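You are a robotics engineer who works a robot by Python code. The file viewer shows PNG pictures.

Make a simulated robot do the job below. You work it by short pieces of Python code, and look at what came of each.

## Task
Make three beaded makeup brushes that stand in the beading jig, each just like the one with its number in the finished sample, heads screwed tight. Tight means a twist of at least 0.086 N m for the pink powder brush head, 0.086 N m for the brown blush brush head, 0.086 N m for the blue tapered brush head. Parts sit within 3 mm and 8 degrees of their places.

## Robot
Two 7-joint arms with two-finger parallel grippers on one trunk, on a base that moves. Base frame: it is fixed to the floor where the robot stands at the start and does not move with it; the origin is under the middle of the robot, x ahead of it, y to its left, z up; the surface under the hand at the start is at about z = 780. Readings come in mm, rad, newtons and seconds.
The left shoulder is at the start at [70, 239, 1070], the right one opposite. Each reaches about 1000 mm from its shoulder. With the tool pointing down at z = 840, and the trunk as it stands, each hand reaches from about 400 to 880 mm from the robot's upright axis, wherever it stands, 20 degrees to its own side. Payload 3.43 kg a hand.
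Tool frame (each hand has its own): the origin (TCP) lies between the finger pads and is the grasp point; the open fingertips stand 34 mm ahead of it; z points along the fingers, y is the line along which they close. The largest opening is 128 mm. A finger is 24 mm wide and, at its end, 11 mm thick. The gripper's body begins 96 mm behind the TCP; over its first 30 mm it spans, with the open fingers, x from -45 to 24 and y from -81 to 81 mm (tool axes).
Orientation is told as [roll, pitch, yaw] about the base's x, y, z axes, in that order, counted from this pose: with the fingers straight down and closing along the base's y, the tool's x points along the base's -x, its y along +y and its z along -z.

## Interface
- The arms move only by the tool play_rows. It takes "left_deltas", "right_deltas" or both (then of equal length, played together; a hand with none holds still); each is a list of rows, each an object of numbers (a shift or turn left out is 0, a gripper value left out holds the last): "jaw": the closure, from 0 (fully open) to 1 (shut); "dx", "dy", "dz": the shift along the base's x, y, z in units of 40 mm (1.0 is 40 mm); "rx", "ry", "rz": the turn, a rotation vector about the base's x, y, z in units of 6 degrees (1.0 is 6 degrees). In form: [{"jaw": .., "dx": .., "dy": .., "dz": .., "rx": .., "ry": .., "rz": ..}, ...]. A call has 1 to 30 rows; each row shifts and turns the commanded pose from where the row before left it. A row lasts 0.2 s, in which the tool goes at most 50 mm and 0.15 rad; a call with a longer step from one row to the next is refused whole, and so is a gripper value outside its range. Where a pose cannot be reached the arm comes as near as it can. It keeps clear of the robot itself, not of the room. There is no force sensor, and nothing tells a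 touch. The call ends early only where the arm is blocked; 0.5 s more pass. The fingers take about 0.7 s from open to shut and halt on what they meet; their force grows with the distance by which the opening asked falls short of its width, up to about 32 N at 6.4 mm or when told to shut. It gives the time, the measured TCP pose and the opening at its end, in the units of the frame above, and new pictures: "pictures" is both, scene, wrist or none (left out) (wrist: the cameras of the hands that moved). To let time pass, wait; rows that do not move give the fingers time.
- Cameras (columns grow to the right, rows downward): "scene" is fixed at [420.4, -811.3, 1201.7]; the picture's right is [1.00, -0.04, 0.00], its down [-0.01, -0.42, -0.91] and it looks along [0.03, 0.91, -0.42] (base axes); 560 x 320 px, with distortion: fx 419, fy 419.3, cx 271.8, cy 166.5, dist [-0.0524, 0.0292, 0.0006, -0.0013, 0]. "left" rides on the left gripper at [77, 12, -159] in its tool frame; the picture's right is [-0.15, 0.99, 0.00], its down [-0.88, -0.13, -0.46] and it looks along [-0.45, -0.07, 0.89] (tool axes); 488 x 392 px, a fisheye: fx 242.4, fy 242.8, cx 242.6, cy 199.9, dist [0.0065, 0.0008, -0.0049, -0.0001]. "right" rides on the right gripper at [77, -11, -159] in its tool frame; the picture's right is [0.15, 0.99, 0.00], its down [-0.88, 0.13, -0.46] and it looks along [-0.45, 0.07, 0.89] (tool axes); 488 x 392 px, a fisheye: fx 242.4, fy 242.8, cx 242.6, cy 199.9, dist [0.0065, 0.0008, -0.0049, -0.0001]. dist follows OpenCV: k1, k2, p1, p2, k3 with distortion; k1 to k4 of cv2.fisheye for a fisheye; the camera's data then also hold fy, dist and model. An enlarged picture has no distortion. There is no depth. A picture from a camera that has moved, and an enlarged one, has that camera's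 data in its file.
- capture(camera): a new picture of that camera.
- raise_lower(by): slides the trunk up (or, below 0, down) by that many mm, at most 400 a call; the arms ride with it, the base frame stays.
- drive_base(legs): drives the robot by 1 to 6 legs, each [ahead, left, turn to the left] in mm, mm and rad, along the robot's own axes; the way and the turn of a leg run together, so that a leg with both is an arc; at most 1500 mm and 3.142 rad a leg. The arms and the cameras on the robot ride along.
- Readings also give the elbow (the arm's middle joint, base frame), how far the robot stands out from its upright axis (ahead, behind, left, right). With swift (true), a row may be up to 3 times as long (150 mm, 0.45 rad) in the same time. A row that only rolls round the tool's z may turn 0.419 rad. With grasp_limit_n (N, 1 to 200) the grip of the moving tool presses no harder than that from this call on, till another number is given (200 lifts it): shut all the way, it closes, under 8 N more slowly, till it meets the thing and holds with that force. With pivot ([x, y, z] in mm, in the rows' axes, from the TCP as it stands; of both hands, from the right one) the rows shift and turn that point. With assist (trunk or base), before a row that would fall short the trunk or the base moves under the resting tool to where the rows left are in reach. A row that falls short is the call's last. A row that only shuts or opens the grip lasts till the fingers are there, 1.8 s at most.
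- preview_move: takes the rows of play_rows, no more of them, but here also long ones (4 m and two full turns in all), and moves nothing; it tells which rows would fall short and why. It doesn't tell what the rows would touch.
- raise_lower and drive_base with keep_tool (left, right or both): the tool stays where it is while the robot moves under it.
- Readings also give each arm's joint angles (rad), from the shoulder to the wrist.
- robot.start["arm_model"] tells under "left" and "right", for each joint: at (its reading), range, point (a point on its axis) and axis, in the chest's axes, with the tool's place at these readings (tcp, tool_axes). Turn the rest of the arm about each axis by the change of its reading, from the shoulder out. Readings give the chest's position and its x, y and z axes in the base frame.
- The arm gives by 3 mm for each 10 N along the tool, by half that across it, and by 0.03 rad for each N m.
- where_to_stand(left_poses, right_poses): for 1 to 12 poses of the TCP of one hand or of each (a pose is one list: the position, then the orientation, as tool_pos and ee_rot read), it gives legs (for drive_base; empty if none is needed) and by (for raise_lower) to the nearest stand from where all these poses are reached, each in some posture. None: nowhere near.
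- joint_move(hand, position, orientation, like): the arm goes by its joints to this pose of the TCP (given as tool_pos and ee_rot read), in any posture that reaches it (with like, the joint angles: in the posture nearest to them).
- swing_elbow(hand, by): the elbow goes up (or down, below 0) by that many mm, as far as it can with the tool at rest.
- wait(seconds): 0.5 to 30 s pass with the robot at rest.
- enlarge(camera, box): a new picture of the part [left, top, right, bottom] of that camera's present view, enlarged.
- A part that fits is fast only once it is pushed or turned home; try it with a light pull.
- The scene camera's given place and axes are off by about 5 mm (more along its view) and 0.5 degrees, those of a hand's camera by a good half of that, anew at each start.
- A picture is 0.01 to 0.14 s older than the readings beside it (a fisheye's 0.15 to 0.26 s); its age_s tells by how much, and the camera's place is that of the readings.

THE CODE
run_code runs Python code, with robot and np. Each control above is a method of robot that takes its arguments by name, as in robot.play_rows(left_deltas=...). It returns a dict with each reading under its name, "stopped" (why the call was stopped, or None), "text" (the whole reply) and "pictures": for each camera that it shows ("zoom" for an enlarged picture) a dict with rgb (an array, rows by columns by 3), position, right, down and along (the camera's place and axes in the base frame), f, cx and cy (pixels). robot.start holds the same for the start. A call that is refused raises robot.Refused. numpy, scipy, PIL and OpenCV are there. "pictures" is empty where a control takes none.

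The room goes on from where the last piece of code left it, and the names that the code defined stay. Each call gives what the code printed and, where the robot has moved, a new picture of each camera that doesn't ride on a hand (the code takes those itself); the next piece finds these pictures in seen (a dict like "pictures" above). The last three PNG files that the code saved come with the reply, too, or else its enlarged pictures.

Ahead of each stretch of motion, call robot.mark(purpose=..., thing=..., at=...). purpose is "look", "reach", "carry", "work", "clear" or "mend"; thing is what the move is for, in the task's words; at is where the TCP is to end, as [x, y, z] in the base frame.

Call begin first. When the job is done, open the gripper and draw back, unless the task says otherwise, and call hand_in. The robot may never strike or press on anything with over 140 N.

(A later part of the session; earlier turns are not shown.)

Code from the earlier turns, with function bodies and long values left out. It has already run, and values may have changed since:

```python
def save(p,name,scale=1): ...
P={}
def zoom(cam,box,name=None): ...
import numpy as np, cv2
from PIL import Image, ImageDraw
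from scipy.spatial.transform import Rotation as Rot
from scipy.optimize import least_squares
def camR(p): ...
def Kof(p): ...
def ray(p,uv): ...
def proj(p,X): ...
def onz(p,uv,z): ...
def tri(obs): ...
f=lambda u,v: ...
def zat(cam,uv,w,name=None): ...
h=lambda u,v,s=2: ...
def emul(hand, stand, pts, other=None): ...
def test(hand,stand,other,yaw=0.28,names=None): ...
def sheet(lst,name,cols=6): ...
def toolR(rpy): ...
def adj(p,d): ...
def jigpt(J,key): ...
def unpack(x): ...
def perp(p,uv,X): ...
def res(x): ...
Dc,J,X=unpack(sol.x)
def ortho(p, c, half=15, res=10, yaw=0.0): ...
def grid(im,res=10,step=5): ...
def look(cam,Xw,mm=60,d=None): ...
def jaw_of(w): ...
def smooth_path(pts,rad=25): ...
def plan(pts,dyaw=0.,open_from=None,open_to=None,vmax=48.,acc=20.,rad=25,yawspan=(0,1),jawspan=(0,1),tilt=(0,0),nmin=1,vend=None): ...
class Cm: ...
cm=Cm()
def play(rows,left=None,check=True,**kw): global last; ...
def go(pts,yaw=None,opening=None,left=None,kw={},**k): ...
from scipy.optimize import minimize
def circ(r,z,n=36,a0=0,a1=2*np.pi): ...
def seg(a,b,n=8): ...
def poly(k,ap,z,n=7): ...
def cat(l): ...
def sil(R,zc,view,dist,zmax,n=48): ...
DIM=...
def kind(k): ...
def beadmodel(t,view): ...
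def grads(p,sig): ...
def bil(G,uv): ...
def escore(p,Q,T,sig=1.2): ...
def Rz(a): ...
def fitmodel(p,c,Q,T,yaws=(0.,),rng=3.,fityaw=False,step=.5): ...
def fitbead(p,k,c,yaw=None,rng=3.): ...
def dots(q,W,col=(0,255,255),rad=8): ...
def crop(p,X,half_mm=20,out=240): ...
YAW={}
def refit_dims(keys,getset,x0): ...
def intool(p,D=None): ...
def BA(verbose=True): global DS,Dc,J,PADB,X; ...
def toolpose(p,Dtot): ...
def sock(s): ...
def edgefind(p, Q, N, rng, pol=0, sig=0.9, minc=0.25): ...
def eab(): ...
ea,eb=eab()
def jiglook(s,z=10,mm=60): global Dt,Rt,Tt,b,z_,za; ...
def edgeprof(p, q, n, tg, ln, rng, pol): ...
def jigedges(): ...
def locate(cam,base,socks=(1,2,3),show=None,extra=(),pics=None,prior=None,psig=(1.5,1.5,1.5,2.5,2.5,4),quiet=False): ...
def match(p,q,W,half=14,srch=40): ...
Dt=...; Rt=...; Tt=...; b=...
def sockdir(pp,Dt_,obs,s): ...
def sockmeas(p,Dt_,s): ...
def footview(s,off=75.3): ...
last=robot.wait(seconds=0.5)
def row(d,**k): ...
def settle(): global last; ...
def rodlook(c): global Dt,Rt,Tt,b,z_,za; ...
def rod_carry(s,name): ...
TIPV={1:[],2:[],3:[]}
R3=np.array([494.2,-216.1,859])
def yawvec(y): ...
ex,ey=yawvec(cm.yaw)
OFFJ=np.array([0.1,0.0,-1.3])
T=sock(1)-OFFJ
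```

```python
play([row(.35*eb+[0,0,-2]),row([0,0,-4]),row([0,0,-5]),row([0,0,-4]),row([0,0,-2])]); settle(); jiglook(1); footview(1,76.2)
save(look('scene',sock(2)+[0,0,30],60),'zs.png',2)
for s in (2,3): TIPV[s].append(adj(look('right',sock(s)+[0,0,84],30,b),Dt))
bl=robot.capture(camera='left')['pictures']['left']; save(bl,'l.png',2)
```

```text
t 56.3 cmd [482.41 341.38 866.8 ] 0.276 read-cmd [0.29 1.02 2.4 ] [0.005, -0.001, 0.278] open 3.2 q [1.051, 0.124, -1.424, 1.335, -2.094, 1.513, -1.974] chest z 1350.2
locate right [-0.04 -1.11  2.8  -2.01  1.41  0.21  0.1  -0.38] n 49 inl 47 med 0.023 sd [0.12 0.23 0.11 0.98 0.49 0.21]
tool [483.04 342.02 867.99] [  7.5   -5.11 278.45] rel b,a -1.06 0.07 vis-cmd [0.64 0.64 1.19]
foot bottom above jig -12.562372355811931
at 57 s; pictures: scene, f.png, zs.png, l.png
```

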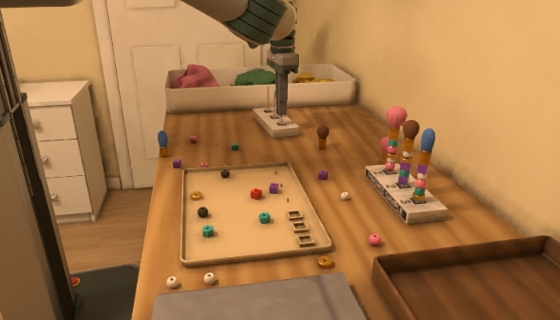

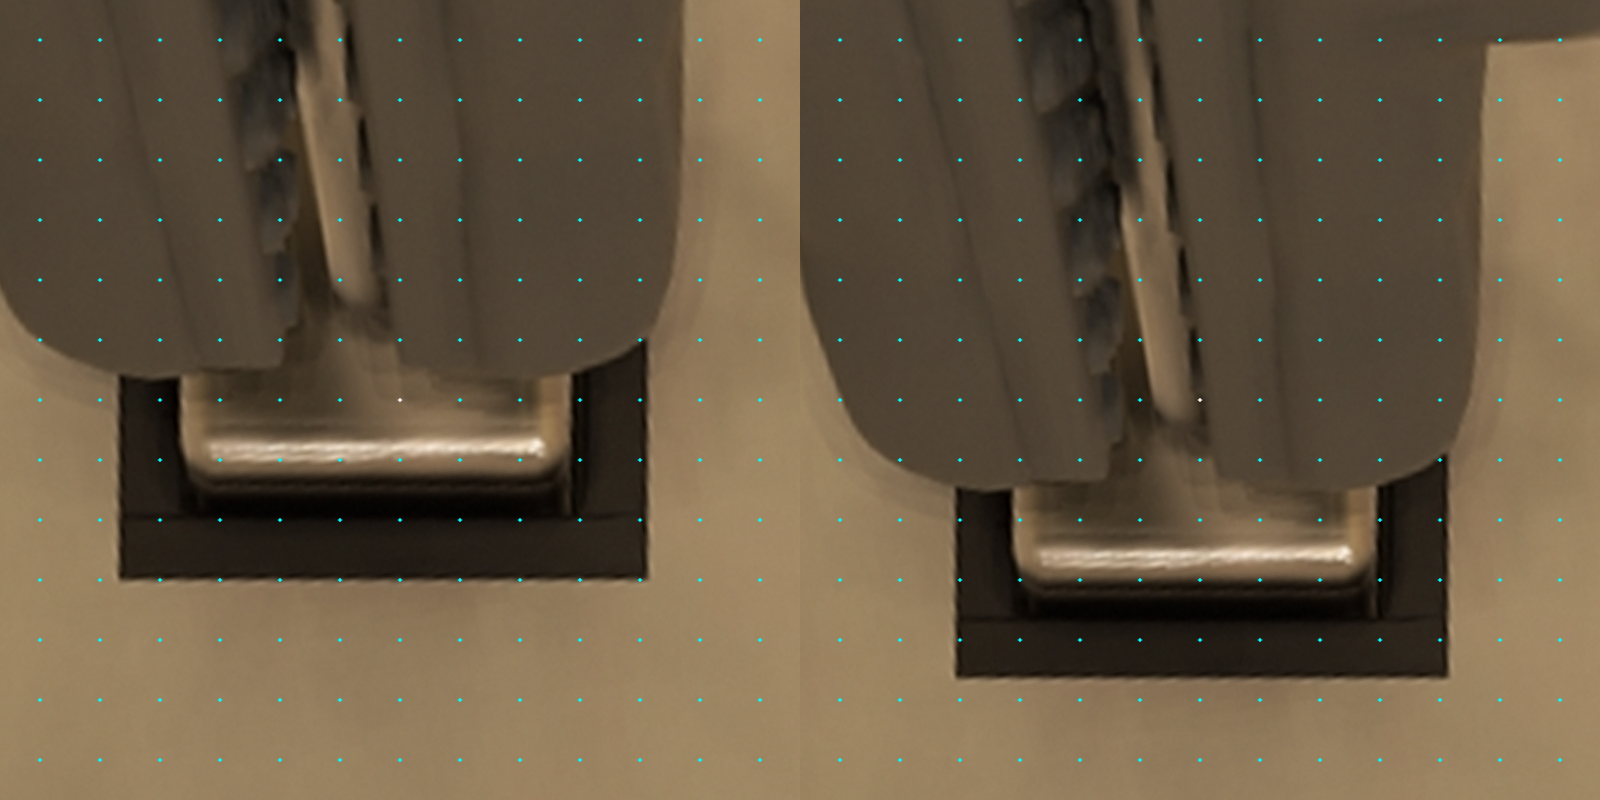

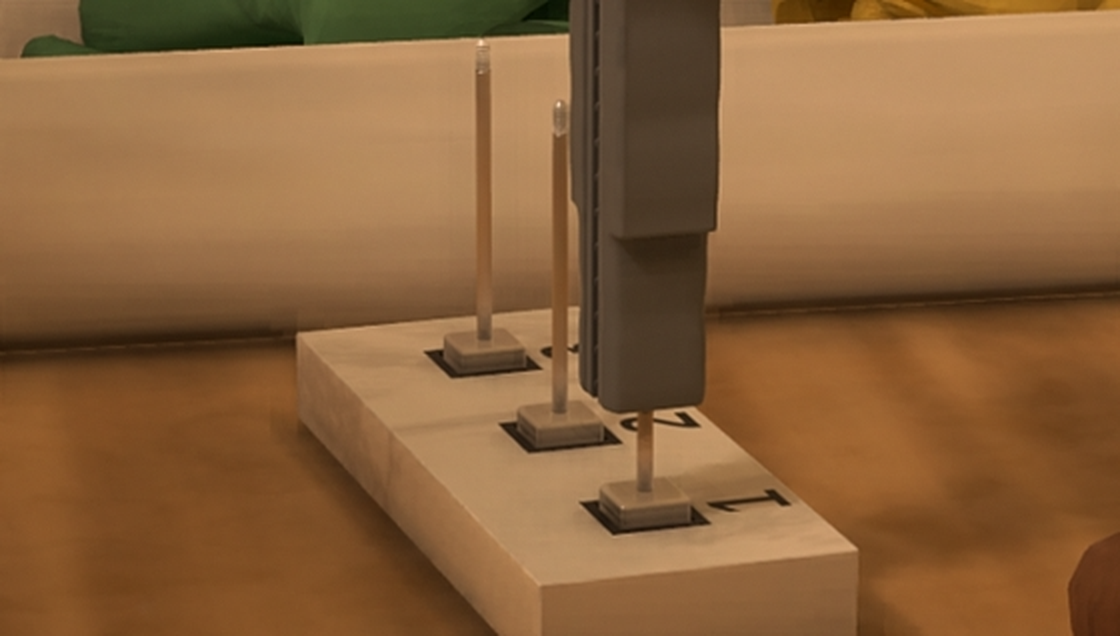

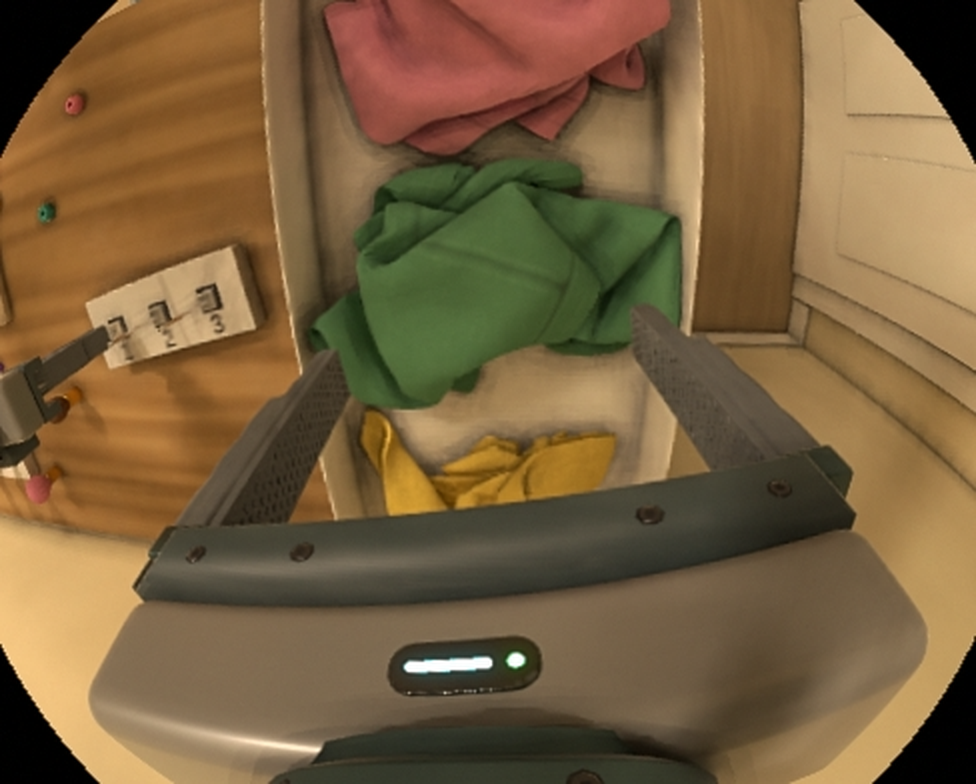

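```python
Dl,_,_=locate('left',bl,psig=(4,4,4,5,5,6))
tl=[]
for s in (2,3):
    for p in TIPV[s]: tl.append((str(s),grid(ortho(p,sock(s)+[0,0,84.5],7,20,J[3]),20,2)))
    tl.append(('L%d'%s,grid(ortho(adj(look('left',sock(s)+[0,0,84],30,bl),Dl),sock(s)+[0,0,84.5],7,20,J[3]),20,2)))
sheet(tl,'o.png',4)
# sample orientation
ps=adj(P['s3.png'],Dc['scene']); ps2=adj(P['s2.png'],Dc['scene'])
fr=[onz(ps,h(*u),804.4) for u in [(352,216),(417,280),(550,268)]]; print('frame2',fr,np.degrees(np.arctan2(*(fr[2]-fr[1])[[1,0]])))
c2=(fr[0]+fr[2])/2; print(c2)
cb_=[onz(ps2,h(*u),810.4) for u in [(394,571),(489,594),(521,557)]]; print('cube',cb_,[np.degrees(np.arctan2(*(cb_[i+1]-cb_[i])[[1,0]])) for i in (0,1)])
hx=[onz(ps,h(*u),818.4) for u in [(588,341),(648,369),(711,362)]]; print('hex',hx,[np.degrees(np.arctan2(*(hx[i+1]-hx[i])[[1,0]])) for i in (0,1)])
```

```text
locate left [ 2.52  0.51  2.48  0.1  -4.5  -0.75 -0.01 -0.22] n 48 inl 38 med 0.034 sd [0.12 0.35 0.46 0.81 0.6  0.25]
frame2 [array([699.74, -42.4 , 804.4 ]), array([703.62, -66.78, 804.4 ]), array([728.01, -63.2 , 804.4 ])] 8.347423001797827
[713.88 -52.8  804.4 ]
cube [array([703.09, -53.21, 810.4 ]), array([716.78, -62.44, 810.4 ]), array([727.  , -48.66, 810.4 ])] [np.float64(-34.002864622937174), np.float64(53.42746651527352)]
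hex [array([ 714.57, -114.98,  818.4 ]), array([ 720.95, -124.61,  818.4 ]), array([ 731.92, -122.67,  818.4 ])] [np.float64(-56.49608547279883), np.float64(10.046286394345401)]
at 57 s; pictures: o.png
```

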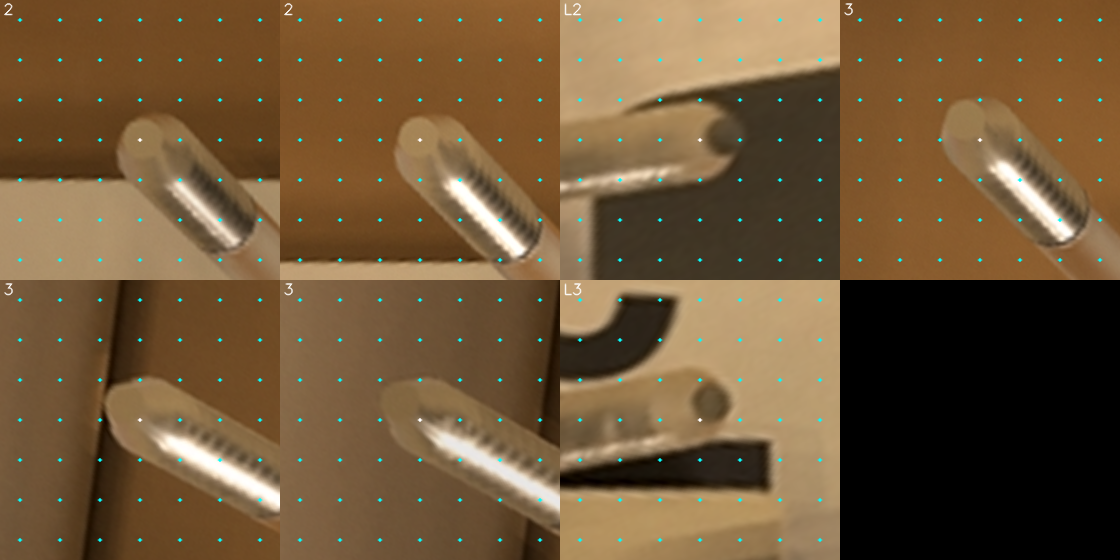

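```python
FL=np.diag([-1.,1,-1])
def inhand(p):
    q=intool(p); R=FL@camR(q); q['position']=FL@q['position']; q['right'],q['down'],q['along']=R.T; return q
TIP={1:sock(1)+[0,0,85.5],2:sock(2)+[0,0,85.5]-.3*eb-.4*ea,3:sock(3)+[0,0,85.5]+.55*eb+.2*ea}
STACK={s:J[2]+6.0 for s in (1,2,3)}
def fit3(p,k,c,yaw=0.,tilt=False,zsig=1.0):
    t=kind(k); Q,T=beadmodel(t,np.array(c)-p['position']); c=np.array(c); v=(c-p['position']); v=v/-v[2]
    ppm=np.linalg.norm(proj(p,c+[0,1,0])-proj(p,c)); sig=round(max(.8,.12*ppm),1); n=DIM[t].get('k')
    def W(x):
        R=Rot.from_rotvec([x[4]*tilt,x[5]*tilt,0]).as_matrix()@Rz(yaw+x[3]*bool(n)); Q_,T_=Q@R.T,T@R.T
        if 'R' in DIM[t]: Q_[84:]=Q[84:]+(R-np.eye(3))@np.array([0,0,-DIM[t]['h']/2]); T_[84:]=T[84:]
        return Q_+c+[x[0],x[1],0]-v*x[2],T_,R
    f_=lambda x:-escore(p,*W(x)[:2],sig)+1e-5*x@x
    x=np.zeros(6)
    for it in range(2): x=minimize(f_,x,method='Nelder-Mead',options=dict(initial_simplex=x+np.vstack([np.zeros(6),np.diag([.1,.1,1.,.02,.02,.02])]),xatol=.002,fatol=1e-6,maxfev=900)).x
    return c+[x[0],x[1],0]-v*x[2],yaw+x[3]*bool(n),W(x)[2][:,2],W(x)[0]
def base_of(k): return X[k][2]-DIM[kind(k)]['h']
def pickyaw(k,pref=0.1):
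    n=DIM[kind(k)].get('k')
    if not n: return pref
    per=2*np.pi/n; y=YAW[k]-np.pi/2; return pref+((y-pref+per/2)%per-per/2)
def release_and_reach(k,label,yaw,opening=None,lift=0.,dxy=(0,0),zt=948,extra=6.,via=(),rad=None,pre=None):
    w=DIM[kind(k)]['w']; opening=opening or w+14
    tgt=np.array([X[k][0]+dxy[0],X[k][1]+dxy[1],base_of(k)+37+extra])
    robot.mark(purpose='reach',thing=label,at=[tgt[0],tgt[1],tgt[2]-extra])
    d=tgt-cm.p; d[2]=0; Ld=np.linalg.norm(d); d/=Ld
    pts=[[cm.p[0],cm.p[1],zt]]+list(via)+[[tgt[0],tgt[1],885],tgt]
    go(pts,yaw=yaw,opening=opening,rad=rad or [20]+[60]*len(via)+[40],yawspan=(.2,.85),jawspan=(.2,.6)); settle()
def picklook(k):
    global b,z_,hb,hy
    b=robot.capture(camera='right')['pictures']['right']; z_=look('right',X[k]-[0,0,4],56,b); ph=inhand(z_)
    zr=np.mean([last['right_tool_pos'][2],toolpose(b,Dc['right'])[0][2]]); c0=Rz(-cm.yaw)@(X[k]-np.r_[cm.p[:2],zr])
    c,y,W=fitbead(ph,k,c0,YAW[k]-cm.yaw if 'k' in DIM[kind(k)] else None,3.5); c3,y3,ax,W3=fit3(ph,k,c,y)
    print(k,'in hand (plane)',c,'(size)',c3,'yaw',np.degrees(y3).round(1),'expected',c0,'tips above base',(-34-c[2]+DIM[kind(k)]['h']).round(1),(-34-c3[2]+DIM[kind(k)]['h']).round(1))
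    hb=(c+c3)/2; hy=y3
    Image.fromarray(np.hstack([dots(crop(ph,c,32,640),W3),cv2.resize(b['rgb'],(797,640),interpolation=cv2.INTER_CUBIC)])).save('p.png')
robot.mark(purpose='clear',thing='third handle rod',at=[482.4,341.4,869])
play([row([0,0,2.2]),row([0,0,0],jaw=jaw_of(24))])
release_and_reach('goldT','gold disc bead, first on brush 3',0.1)
picklook('goldT')
```

```text
t 57.5 cmd [482.41 341.38 869.  ] 0.276 read-cmd [ 0.69  0.12 -0.7 ] [0.005, 0.0, 0.28] open 24.4 q [1.051, 0.124, -1.424, 1.333, -2.093, 1.513, -1.976] chest z 1351.7
t 61.5 cmd [286.94 -51.55 826.41] 0.100 read-cmd [ 0.66 -0.55  0.79] [-0.004, -0.002, 0.103] open 37.4 q [0.628, 1.058, -1.491, 2.314, -2.428, 1.356, -1.651] chest z 1349.8
goldT in hand (plane) [ -0.14   0.55 -35.83] (size) [ -0.73   0.45 -34.39] yaw 0.0 expected [  0.     0.   -35.83] tips above base 9.8 8.4
at 62 s; pictures: scene, p.png
```

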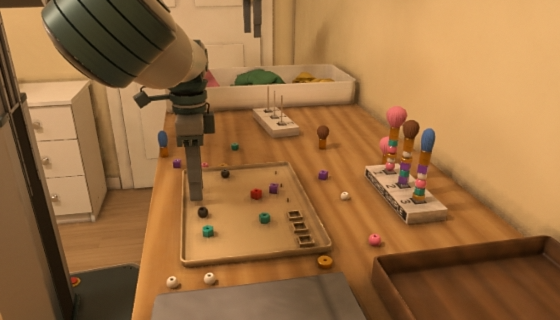

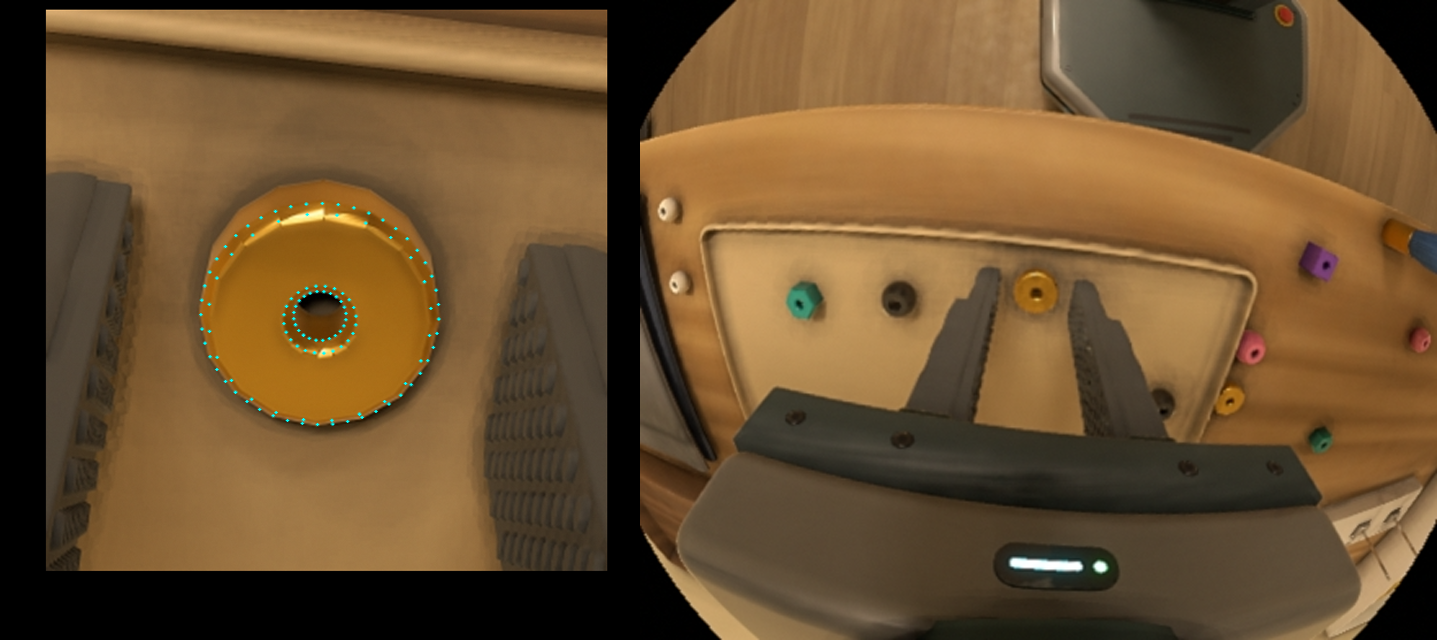

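```python
GONE=set()
def visible(base,Dtot,W,margin=16):
    pa=adj(base,Dtot); uv=proj(pa,W)
    if not(15<uv[0]<473 and 12<uv[1]<235 and np.hypot(uv[0]-243,uv[1]-200)<240): return False
    Tt,Rt=toolpose(base,Dtot); o=Rt.T@(pa['position']-Tt); w=Rt.T@(np.array(W)-Tt); op=last['right_opening']/2
    for z in np.linspace(-96,34,27):
        q=o+(w-o)*(z-o[2])/(w[2]-o[2]); m=margin*(z-o[2])/(w[2]-o[2])
        if abs(q[0])<12+m and op-m<abs(q[1])<op+(12 if z>0 else 22)+m: return False
    return True
def locate_beads(base,must=None,nmax=7):
    ks=[k for k in X if kind(k) and k not in GONE and k!=must and visible(base,Dc['right'],X[k])]
    ks=sorted(ks,key=lambda k:np.linalg.norm(X[k]-base['position']))[:nmax]; obs=[]
    for k in ks:
        p=look('right',X[k],40,base); pa=adj(p,Dc['right']); c,y,W=fitbead(pa,k,X[k],YAW.get(k),3.); obs.append((k,p,proj(pa,c)))
    if must: obs.append(must)
    def res(x): return np.r_[np.ravel([perp(adj(p,Dc['right']+x),uv,X[k])/.12 for k,p,uv in obs]),x/[1,1,1,3,3,3]]
    s=least_squares(res,np.zeros(6),loss='soft_l1'); cov=np.linalg.inv(s.jac.T@s.jac)
    print('landmarks',[(o[0],round(float(np.linalg.norm(e))*.12,2)) for o,e in zip(obs,s.fun[:-6].reshape(-1,3))],s.x,'sd',np.sqrt(np.diag(cov)))
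    return Dc['right']+s.x,obs
PSTOPS=[]
def picklook(k):
    global b,z_,hb,hy,Tt,Rt,Dt
    b=robot.capture(camera='right')['pictures']['right']; z_=look('right',X[k]-[0,0,4],56,b); ph=inhand(z_)
    zr=np.mean([last['right_tool_pos'][2],toolpose(b,Dc['right'])[0][2]]); c0=Rz(-cm.yaw)@(X[k]-np.r_[cm.p[:2],zr])
    c,y,W=fitbead(ph,k,c0,YAW[k]-cm.yaw if 'k' in DIM[kind(k)] else None,3.5); c3,y3,ax,W3=fit3(ph,k,c,y)
    GONE.add(k); Dt,obs=locate_beads(b,(k,z_,proj(ph,c3))); GONE.discard(k); PSTOPS.append((b,obs,Dt))
    Tt,Rt=toolpose(b,Dt); hb=FL@Rt.T@(onz(adj(z_,Dt),proj(ph,c3),X[k][2])-Tt); hy=y3; H=DIM[kind(k)]['h']
    print(k,'in hand',hb,'(reading)',c,'(size)',c3,'yaw',np.degrees(y3).round(1),'tips above base',(-34-hb[2]+H).round(1),'vis-cmd',Tt-cm.p,'rpy',Rot.from_matrix(Rt@FL).as_euler('xyz')*1000)
    Image.fromarray(np.hstack([dots(crop(ph,c,28,560),W3),cv2.resize(b['rgb'],(697,560),interpolation=cv2.INTER_CUBIC)])).save('p.png')
picklook('goldT')
```

```text
landmarks [('greenT1', 0.12), ('pinkB', 0.06), ('purpA', 0.03), ('white2', 0.07), ('goldT', 0.01)] [ 0.56 -0.58  0.62  2.28  0.42  0.73] sd [0.22 0.55 0.11 2.65 0.7  0.39]
goldT in hand [ -0.5    0.49 -34.97] (reading) [ -0.14   0.55 -35.83] (size) [ -0.72   0.46 -34.43] yaw 0.0 tips above base 9.0 vis-cmd [ 0.62 -0.33 -0.03] rpy [ -2.86   2.12 102.94]
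at 62 s; pictures: p.png
```

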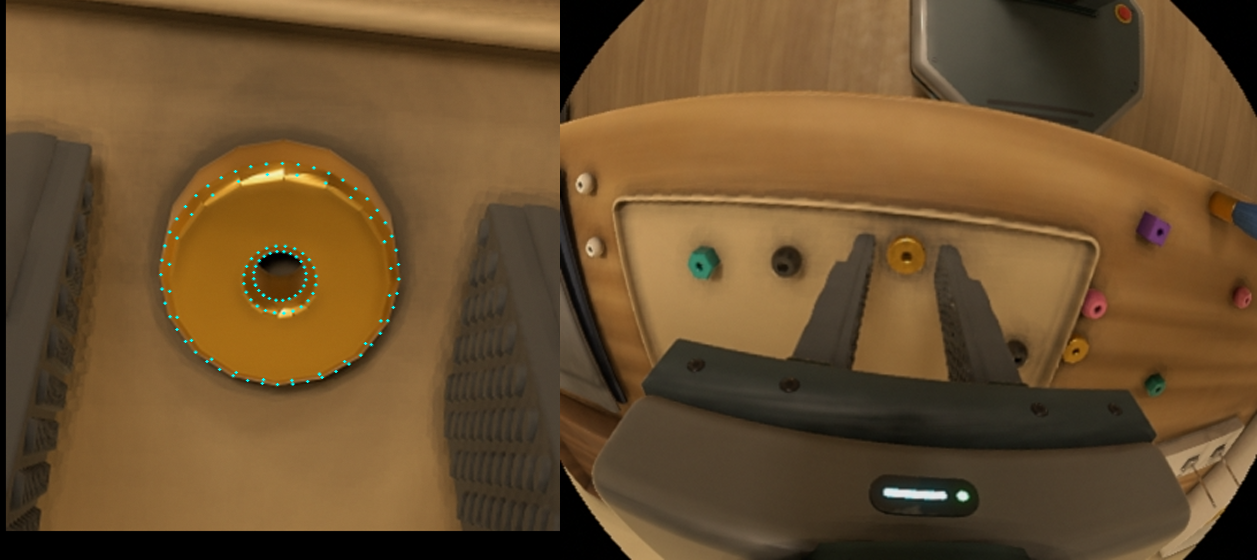

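```python
HEADV={'blue':[],'brown':[],'pinkH':[]}
HEADV['blue'].append(adj(look('right',[180,178,805],90,b),Dt))
held={}
def grip_and_carry(k,s,label,yaw,clear=2.0,xoff=0.,gap=5.5,via=None,force=None):
    t=kind(k); H=DIM[t]['h']; ph=inhand(z_); c3=fit3(ph,k,hb,hy)[0]
    dz=-((-34-hb[2]+H)-clear); ex,ey=yawvec(cm.yaw); d=(hb[0]-xoff)*ex+hb[1]*ey
    dy=0. if 'k' not in DIM[t] else hy
    dy=(dy-np.pi/2+np.pi/DIM[t].get('k',4))%(2*np.pi/DIM[t].get('k',4))-np.pi/DIM[t].get('k',4) if 'k' in DIM[t] else 0.
    play([row(d*.8+[0,0,dz*.55],rz=float(np.degrees(dy)/6)),row(d*.2+[0,0,dz*.45]),{'jaw':1.0}],**({'grasp_limit_n':force} if force else {}))
    assert abs(last['right_opening']-DIM[t]['w'])<2.5, last['right_opening']
    held.update(k=k,s=s,top=hb[2]-dz,bias=c3[2]-hb[2],x=xoff,yaw=hy-dy); GONE.add(k)
    T=TIP[s]-OFFJ-xoff*yawvec(yaw)[0]+[0,0,gap+H-held['top']]
    robot.mark(purpose='carry',thing=label,at=[T[0],T[1],STACK[s]+2+H-held['top']])
    zt=T[2]+14; d=T-cm.p; d[2]=0; Ld=np.linalg.norm(d); mid=T-d/Ld*min(Ld*.55,230)
    pts=via or [[cm.p[0],cm.p[1],cm.p[2]+62],[mid[0],mid[1],zt]]
    go(pts+[[T[0],T[1],zt],T],yaw=yaw,rad=[40]+[70]*(len(pts)-1)+[40],yawspan=(.15,.85)); settle()
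def hoverlook(show=True,rod=True):
    global b,z_,Dt,Tt,Rt,err,zbot
    k,s=held['k'],held['s']; H=DIM[kind(k)]['h']
    b=robot.capture(camera='right')['pictures']['right']
    Dt,pics,obs=locate('right',b,quiet=True); Tt,Rt=toolpose(b,Dt); Rw=Rt@FL
    c0=held.get('c',np.array([held['x'],0,held['top']])); z_=look('right',Tt+Rw@c0-[0,0,12],56,b); ph=inhand(z_)
    c,y,W=fitbead(ph,k,c0,held['yaw'] if 'k' in DIM[kind(k)] else None,2.5); c3,y3,ax,W3=fit3(ph,k,c,y,tilt=True)
    zh=(held['top']+c3[2]-held['bias'])/2; c=onz(ph,proj(ph,c3),zh); axw=Rw@ax
    top=Tt+Rw@c; bot=top-H*Rw[:,2]; zbot=bot[2]; err=TIP[s]-bot; ex,ey=yawvec(cm.yaw)
    print(k,'n',len(obs),'in hand',c,'z exp/size',round(held['top'],2),round(c3[2]-held['bias'],2),'tilt deg',np.degrees(axw[:2]).round(1),'| tip-bead x,y',(err@ex).round(2),(err@ey).round(2),'gap',(-err[2]).round(1),'vis-cmd',Tt-cm.p,'rpy',Rot.from_matrix(Rw).as_euler('xyz')*1000)
    if show:
        za=adj(z_,Dt); q=crop(za,top-[0,0,12],28,640); q['rgb']=dots(q,W3@Rw.T+Tt)
        rodl=np.array([TIP[s]-[0,0,t]+sg_*2*ey for t in np.arange(0,TIP[s][2]-STACK[s],4) for sg_ in(-1,1)]); im=dots(q,rodl,(255,0,255))
        zs=adj(look('scene',TIP[s]-[0,0,25],60),Dc['scene']); im2=crop(zs,TIP[s]-[0,0,25],70,640)['rgb']
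        Image.fromarray(np.hstack([im,im2])).save('h.png')
OFFJ=np.array([-.2,.6,-1.1])
grip_and_carry('goldT',3,'gold disc bead onto rod 3',J[3]-.003)
hoverlook()
```

```text
t 64.4 cmd [286.4  -51.11 819.44] 0.100 read-cmd [ 1.   -0.59 -0.34] [-0.002, 0.007, 0.103] open 23.4 q [0.621, 1.051, -1.494, 2.297, -2.431, 1.346, -1.655] chest z 1349.8
t 69.1 cmd [448.98 466.97 932.45] 0.276 read-cmd [ 1.32 -0.77  0.15] [-0.001, 0.004, 0.28] open 23.4 q [1.145, -0.168, -1.395, 1.086, -2.058, 1.58, -1.951] chest z 1350.1
goldT n 54 in hand [  0.1   -0.04 -28.64] z exp/size -28.0 -29.28 tilt deg [-1.6  0.9] | tip-bead x,y -1.64 0.87 gap 4.4 vis-cmd [ 1.57  0.35 -1.56] rpy [ -3.12   2.62 278.65]
at 70 s; pictures: scene, h.png
```

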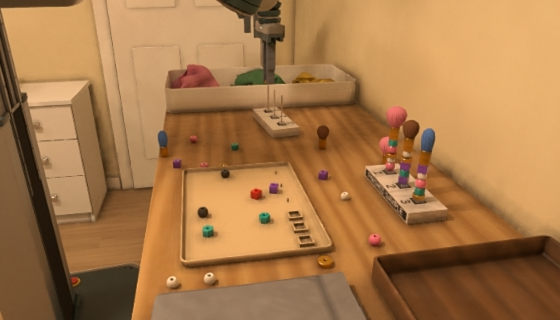

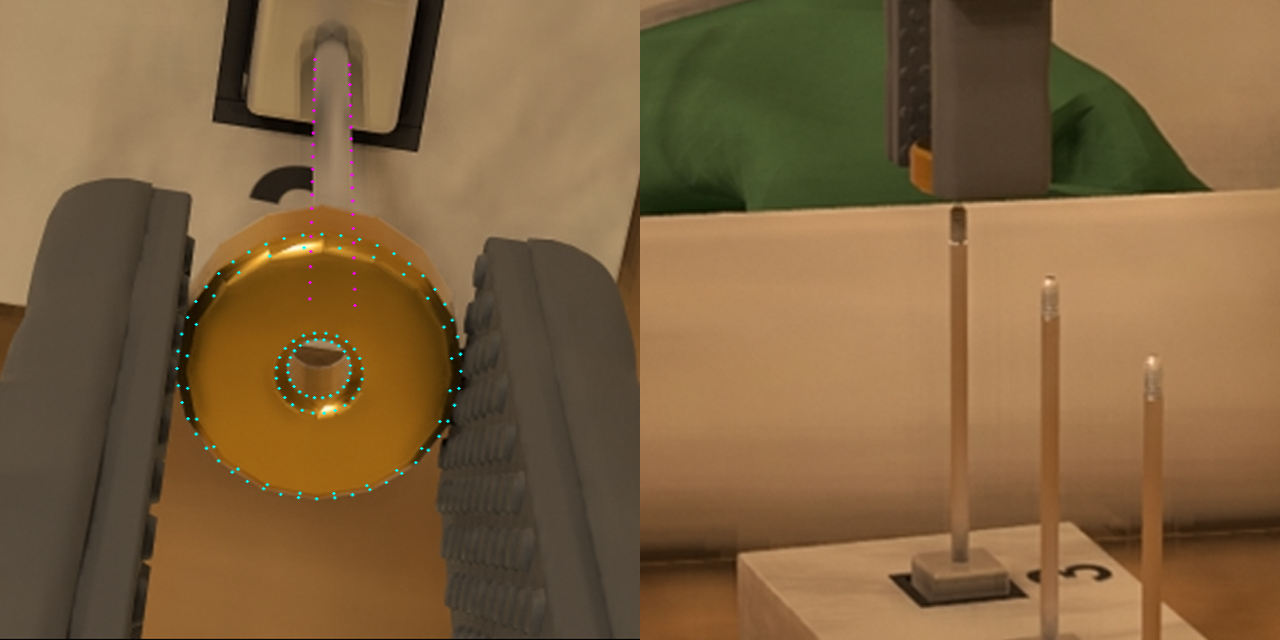

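```python
e=err.copy(); e[2]=0
play([row(e+[0,0,-1.2]),row([0,0,-2.5]),row([0,0,-4]),row([0,0,-5]),row([0,0,-3])]); settle(); hoverlook()
```

```text
t 71.3 cmd [447.17 467.36 916.75] 0.276 read-cmd [-0.57 -0.66  0.15] [-0.001, 0.002, 0.28] open 23.4 q [1.126, -0.173, -1.412, 1.065, -2.068, 1.552, -1.957] chest z 1350.1
goldT n 54 in hand [  0.13  -0.   -28.7 ] z exp/size -28.0 -29.39 tilt deg [-1.6  0.8] | tip-bead x,y 0.99 -0.01 gap -11.2 vis-cmd [ 0.57 -0.01 -1.43] rpy [ -1.65   1.58 279.74]
at 72 s; pictures: scene, h.png
```

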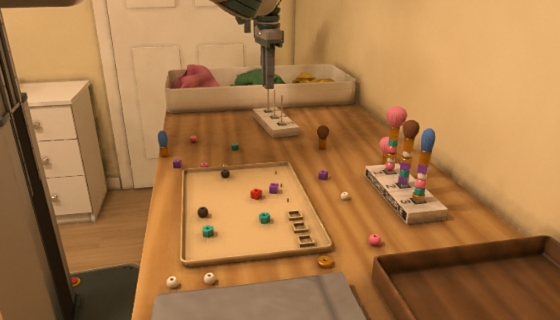

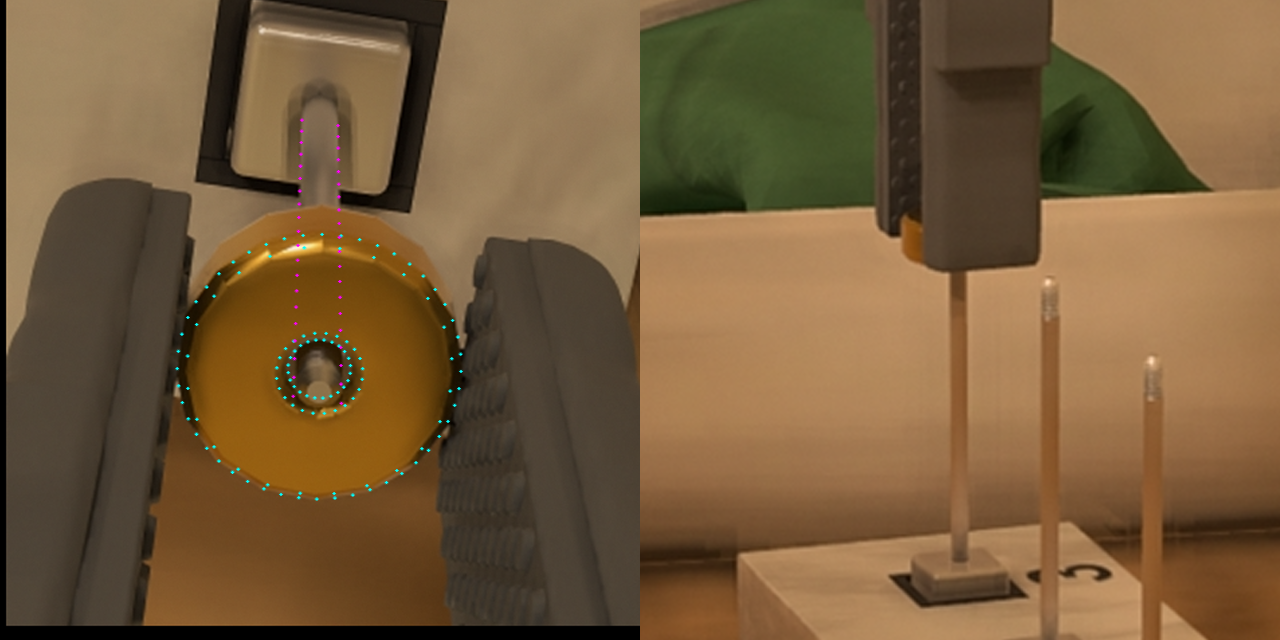

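```python
def lower_release(corr=None,stop=1.5,first=None):
    k,s=held['k'],held['s']; t=kind(k); dz=-(zbot-(STACK[s]+stop)); e=np.zeros(3) if corr is None else np.r_[corr[:2],0]
    rows=list(first or []); done=sum(40*r_.get('dz',0) for r_ in rows)
    rows+=plan([np.zeros(3),e+[0,0,dz-done]],acc=11,vmax=26)
    play(rows)
    robot.mark(purpose='clear',thing=NAME[t]+' on rod %d'%s,at=list(cm.p))
    cm.open=DIM[t]['w']; play([dict(jaw=jaw_of(DIM[t]['w']+9))]); STACK[s]+=DIM[t]['h']; held.clear()
NAME={'gold':'gold disc bead','green':'green hexagon bead','pink':'pink round bead','white':'white pearl bead','purp':'purple cube bead'}
def stackpic(name='s.png'):
    zs=adj(look('scene',sock(2)+[0,0,45],90),Dc['scene']); zl=adj(look('left',sock(2)+[0,0,40],190,bl),Dl)
    Image.fromarray(np.hstack([crop(zs,sock(2)+[0,0,48],72,640)['rgb'],cv2.resize(zl['rgb'],(640,640),interpolation=cv2.INTER_CUBIC)])).save(name)
lower_release(err*.7)
release_and_reach('greenA','green hexagon bead, second on brush 3',pickyaw('greenA'),opening=34)
stackpic(); picklook('greenA')
```

```text
t 73.4 cmd [447.84 467.54 849.98] 0.276 read-cmd [ 0.06 -0.54 -1.88] [0.003, 0.004, 0.279] open 23.4 q [1.058, -0.209, -1.464, 0.915, -2.094, 1.426, -2.03] chest z 1350.1
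t 74.3 cmd [447.84 467.54 849.98] 0.276 read-cmd [ 1.36  0.06 -0.88] [0.001, 0.007, 0.282] open 32.0 q [1.059, -0.209, -1.464, 0.915, -2.094, 1.428, -2.03] chest z 1350.1
t 77.7 cmd [353.19 219.18 822.61] -0.187 read-cmd [ 0.31 -0.28  2.29] [0.001, 0.001, -0.184] open 33.1 q [0.81, 0.394, -1.442, 1.878, -2.292, 1.599, -1.276] chest z 1350.6
landmarks [('pinkA', 0.04), ('purpA', 0.02), ('pinkB', 0.03), ('goldB', 0.05), ('black1', 0.05), ('red', 0.02), ('greenA', 0.03)] [-0.78 -0.32  0.74 -0.12  1.16  2.19] sd [0.27 0.3  0.23 1.61 1.17 0.59]
greenA in hand [ -0.57  -0.21 -31.59] (reading) [ -0.18  -0.17 -32.33] (size) [ -0.93  -0.26 -30.72] yaw 28.5 tips above base 10.6 vis-cmd [0.61 0.07 1.59] rpy [   0.97    1.54 -183.13]
at 78 s; pictures: scene, s.png, p.png
```

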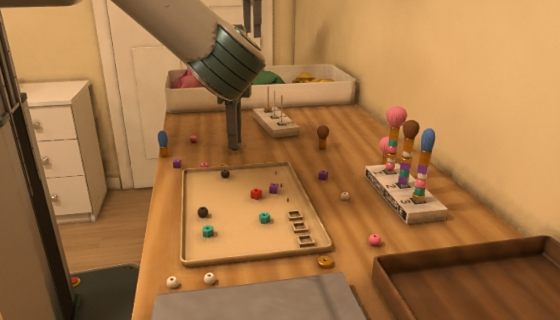

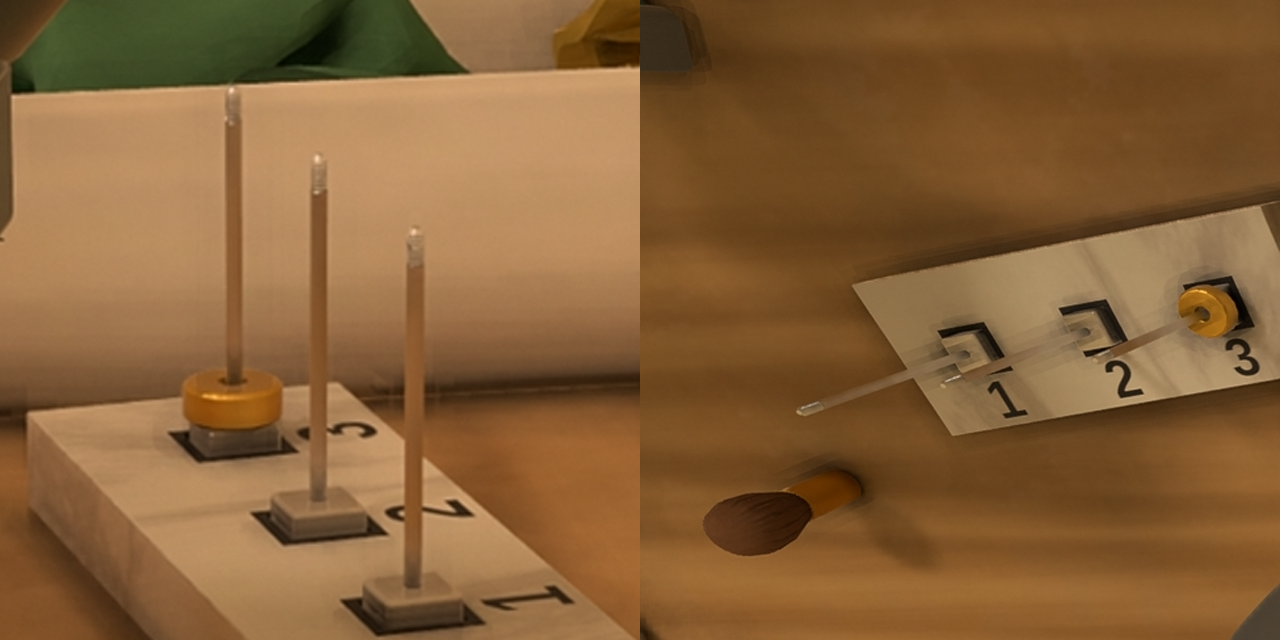

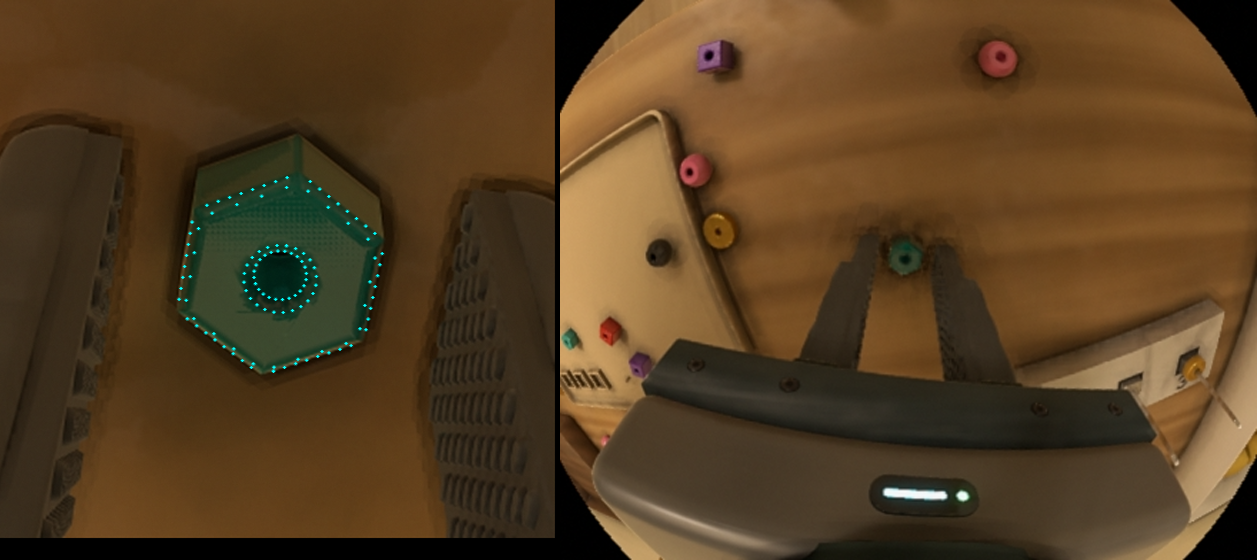

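```python
RIMV=[adj(look('right',(X['pinkB']+X['goldB'])/2,110,b),Dt)]
grip_and_carry('greenA',3,'green hexagon bead onto rod 3',J[3]-.003)
hoverlook()
```

```text
t 80.6 cmd [352.59 219.08 814.02] -0.213 read-cmd [-0.99  0.22  1.08] [0.001, 0.004, -0.21] open 18.4 q [0.798, 0.393, -1.443, 1.861, -2.304, 1.583, -1.26] chest z 1350.6
t 83.9 cmd [448.98 466.97 932.45] 0.276 read-cmd [ 0.72 -0.37  0.35] [0.005, -0.001, 0.278] open 18.4 q [1.141, -0.168, -1.391, 1.087, -2.065, 1.578, -1.95] chest z 1351.1
greenA n 52 in hand [ -0.42  -0.3  -22.2 ] z exp/size -23.0 -21.4 tilt deg [-0.3  2.5] | tip-bead x,y -1.47 0.2 gap 6.9 vis-cmd [ 1.64  1.19 -0.54] rpy [  0.88   1.33 277.35]
at 84 s; pictures: scene, h.png
```

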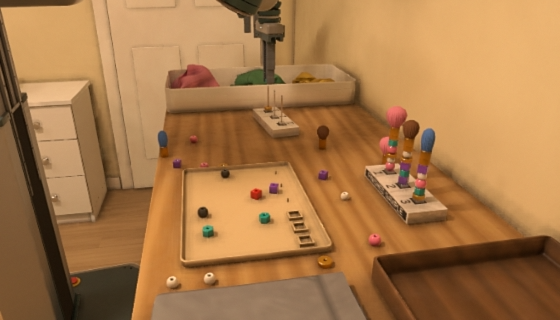

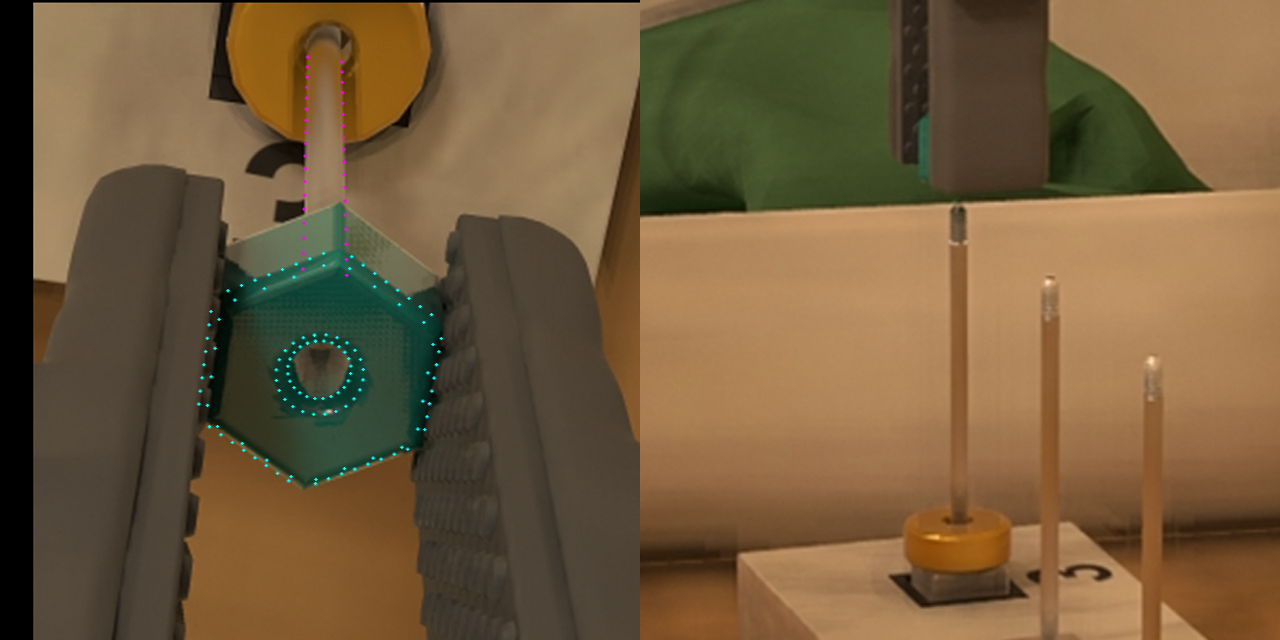

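```python
def thread(corr,gap,stop=1.5):
    k,s=held['k'],held['s']; t=kind(k); e=np.r_[corr[:2],0]; tot=zbot-(STACK[s]+stop)
    first=[row(e+[0,0,-gap*.35]),row([0,0,-gap*.65]),row([0,0,-4.5])]; rest=tot-gap-4.5
    n=max(2,int(np.ceil(rest/15))+1); v=np.sin(np.pi*(np.arange(n)+.7)/(n+.2))+.15; v*=rest/v.sum()
    play(first+[row([0,0,-x]) for x in v])
    b_=robot.capture(camera='right')['pictures']['right']; Tt_,Rt_=toolpose(b_,Dc['right']); z2=look('right',Tt_+[0,0,held['top']-4],56,b_); ph=inhand(z2)
    c0=np.array([held['x'],0,held['top']]); c,y,W=fitbead(ph,k,c0,held['yaw'] if 'k' in DIM[t] else None,2.5); print('after: in hand',c,'dz',last['right_tool_pos'][2]-cm.p[2])
    global thr_im; thr_im=dots(crop(ph,c,26,640),W); Image.fromarray(thr_im).save('t.png')
    return abs(last['right_tool_pos'][2]-cm.p[2])<2.8 and np.linalg.norm(c[:2]-c0[:2])<1.6
def release():
    k,s=held['k'],held['s']; t=kind(k)
    robot.mark(purpose='clear',thing=NAME[t]+' on rod %d'%s,at=list(cm.p))
    cm.open=DIM[t]['w']; play([dict(jaw=jaw_of(DIM[t]['w']+9))]); STACK[s]+=DIM[t]['h']; held.clear()
zbot-=.8
ex,ey=yawvec(cm.yaw); print(thread(-1.0*ex+.2*ey,6.1))
q=RIMV[0]; mid=(X['pinkB']+X['goldB'])/2
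ims=[grid(ortho(p,[mid[0],mid[1],zz],45,8,.146),8,5) for p,zz in ((q,793),(q,779.5))]
Image.fromarray(np.hstack(ims)).save('o.png')
```

```text
t 86.9 cmd [447.97 466.89 856.39] 0.276 read-cmd [ 0.73  0.91 -0.89] [0.0, 0.002, 0.279] open 18.4 q [1.063, -0.211, -1.456, 0.92, -2.1, 1.438, -2.026] chest z 1351.0
after: in hand [ -0.16  -0.26 -23.  ] dz -0.8912522574313471
True
at 87 s; pictures: scene, t.png, o.png
```

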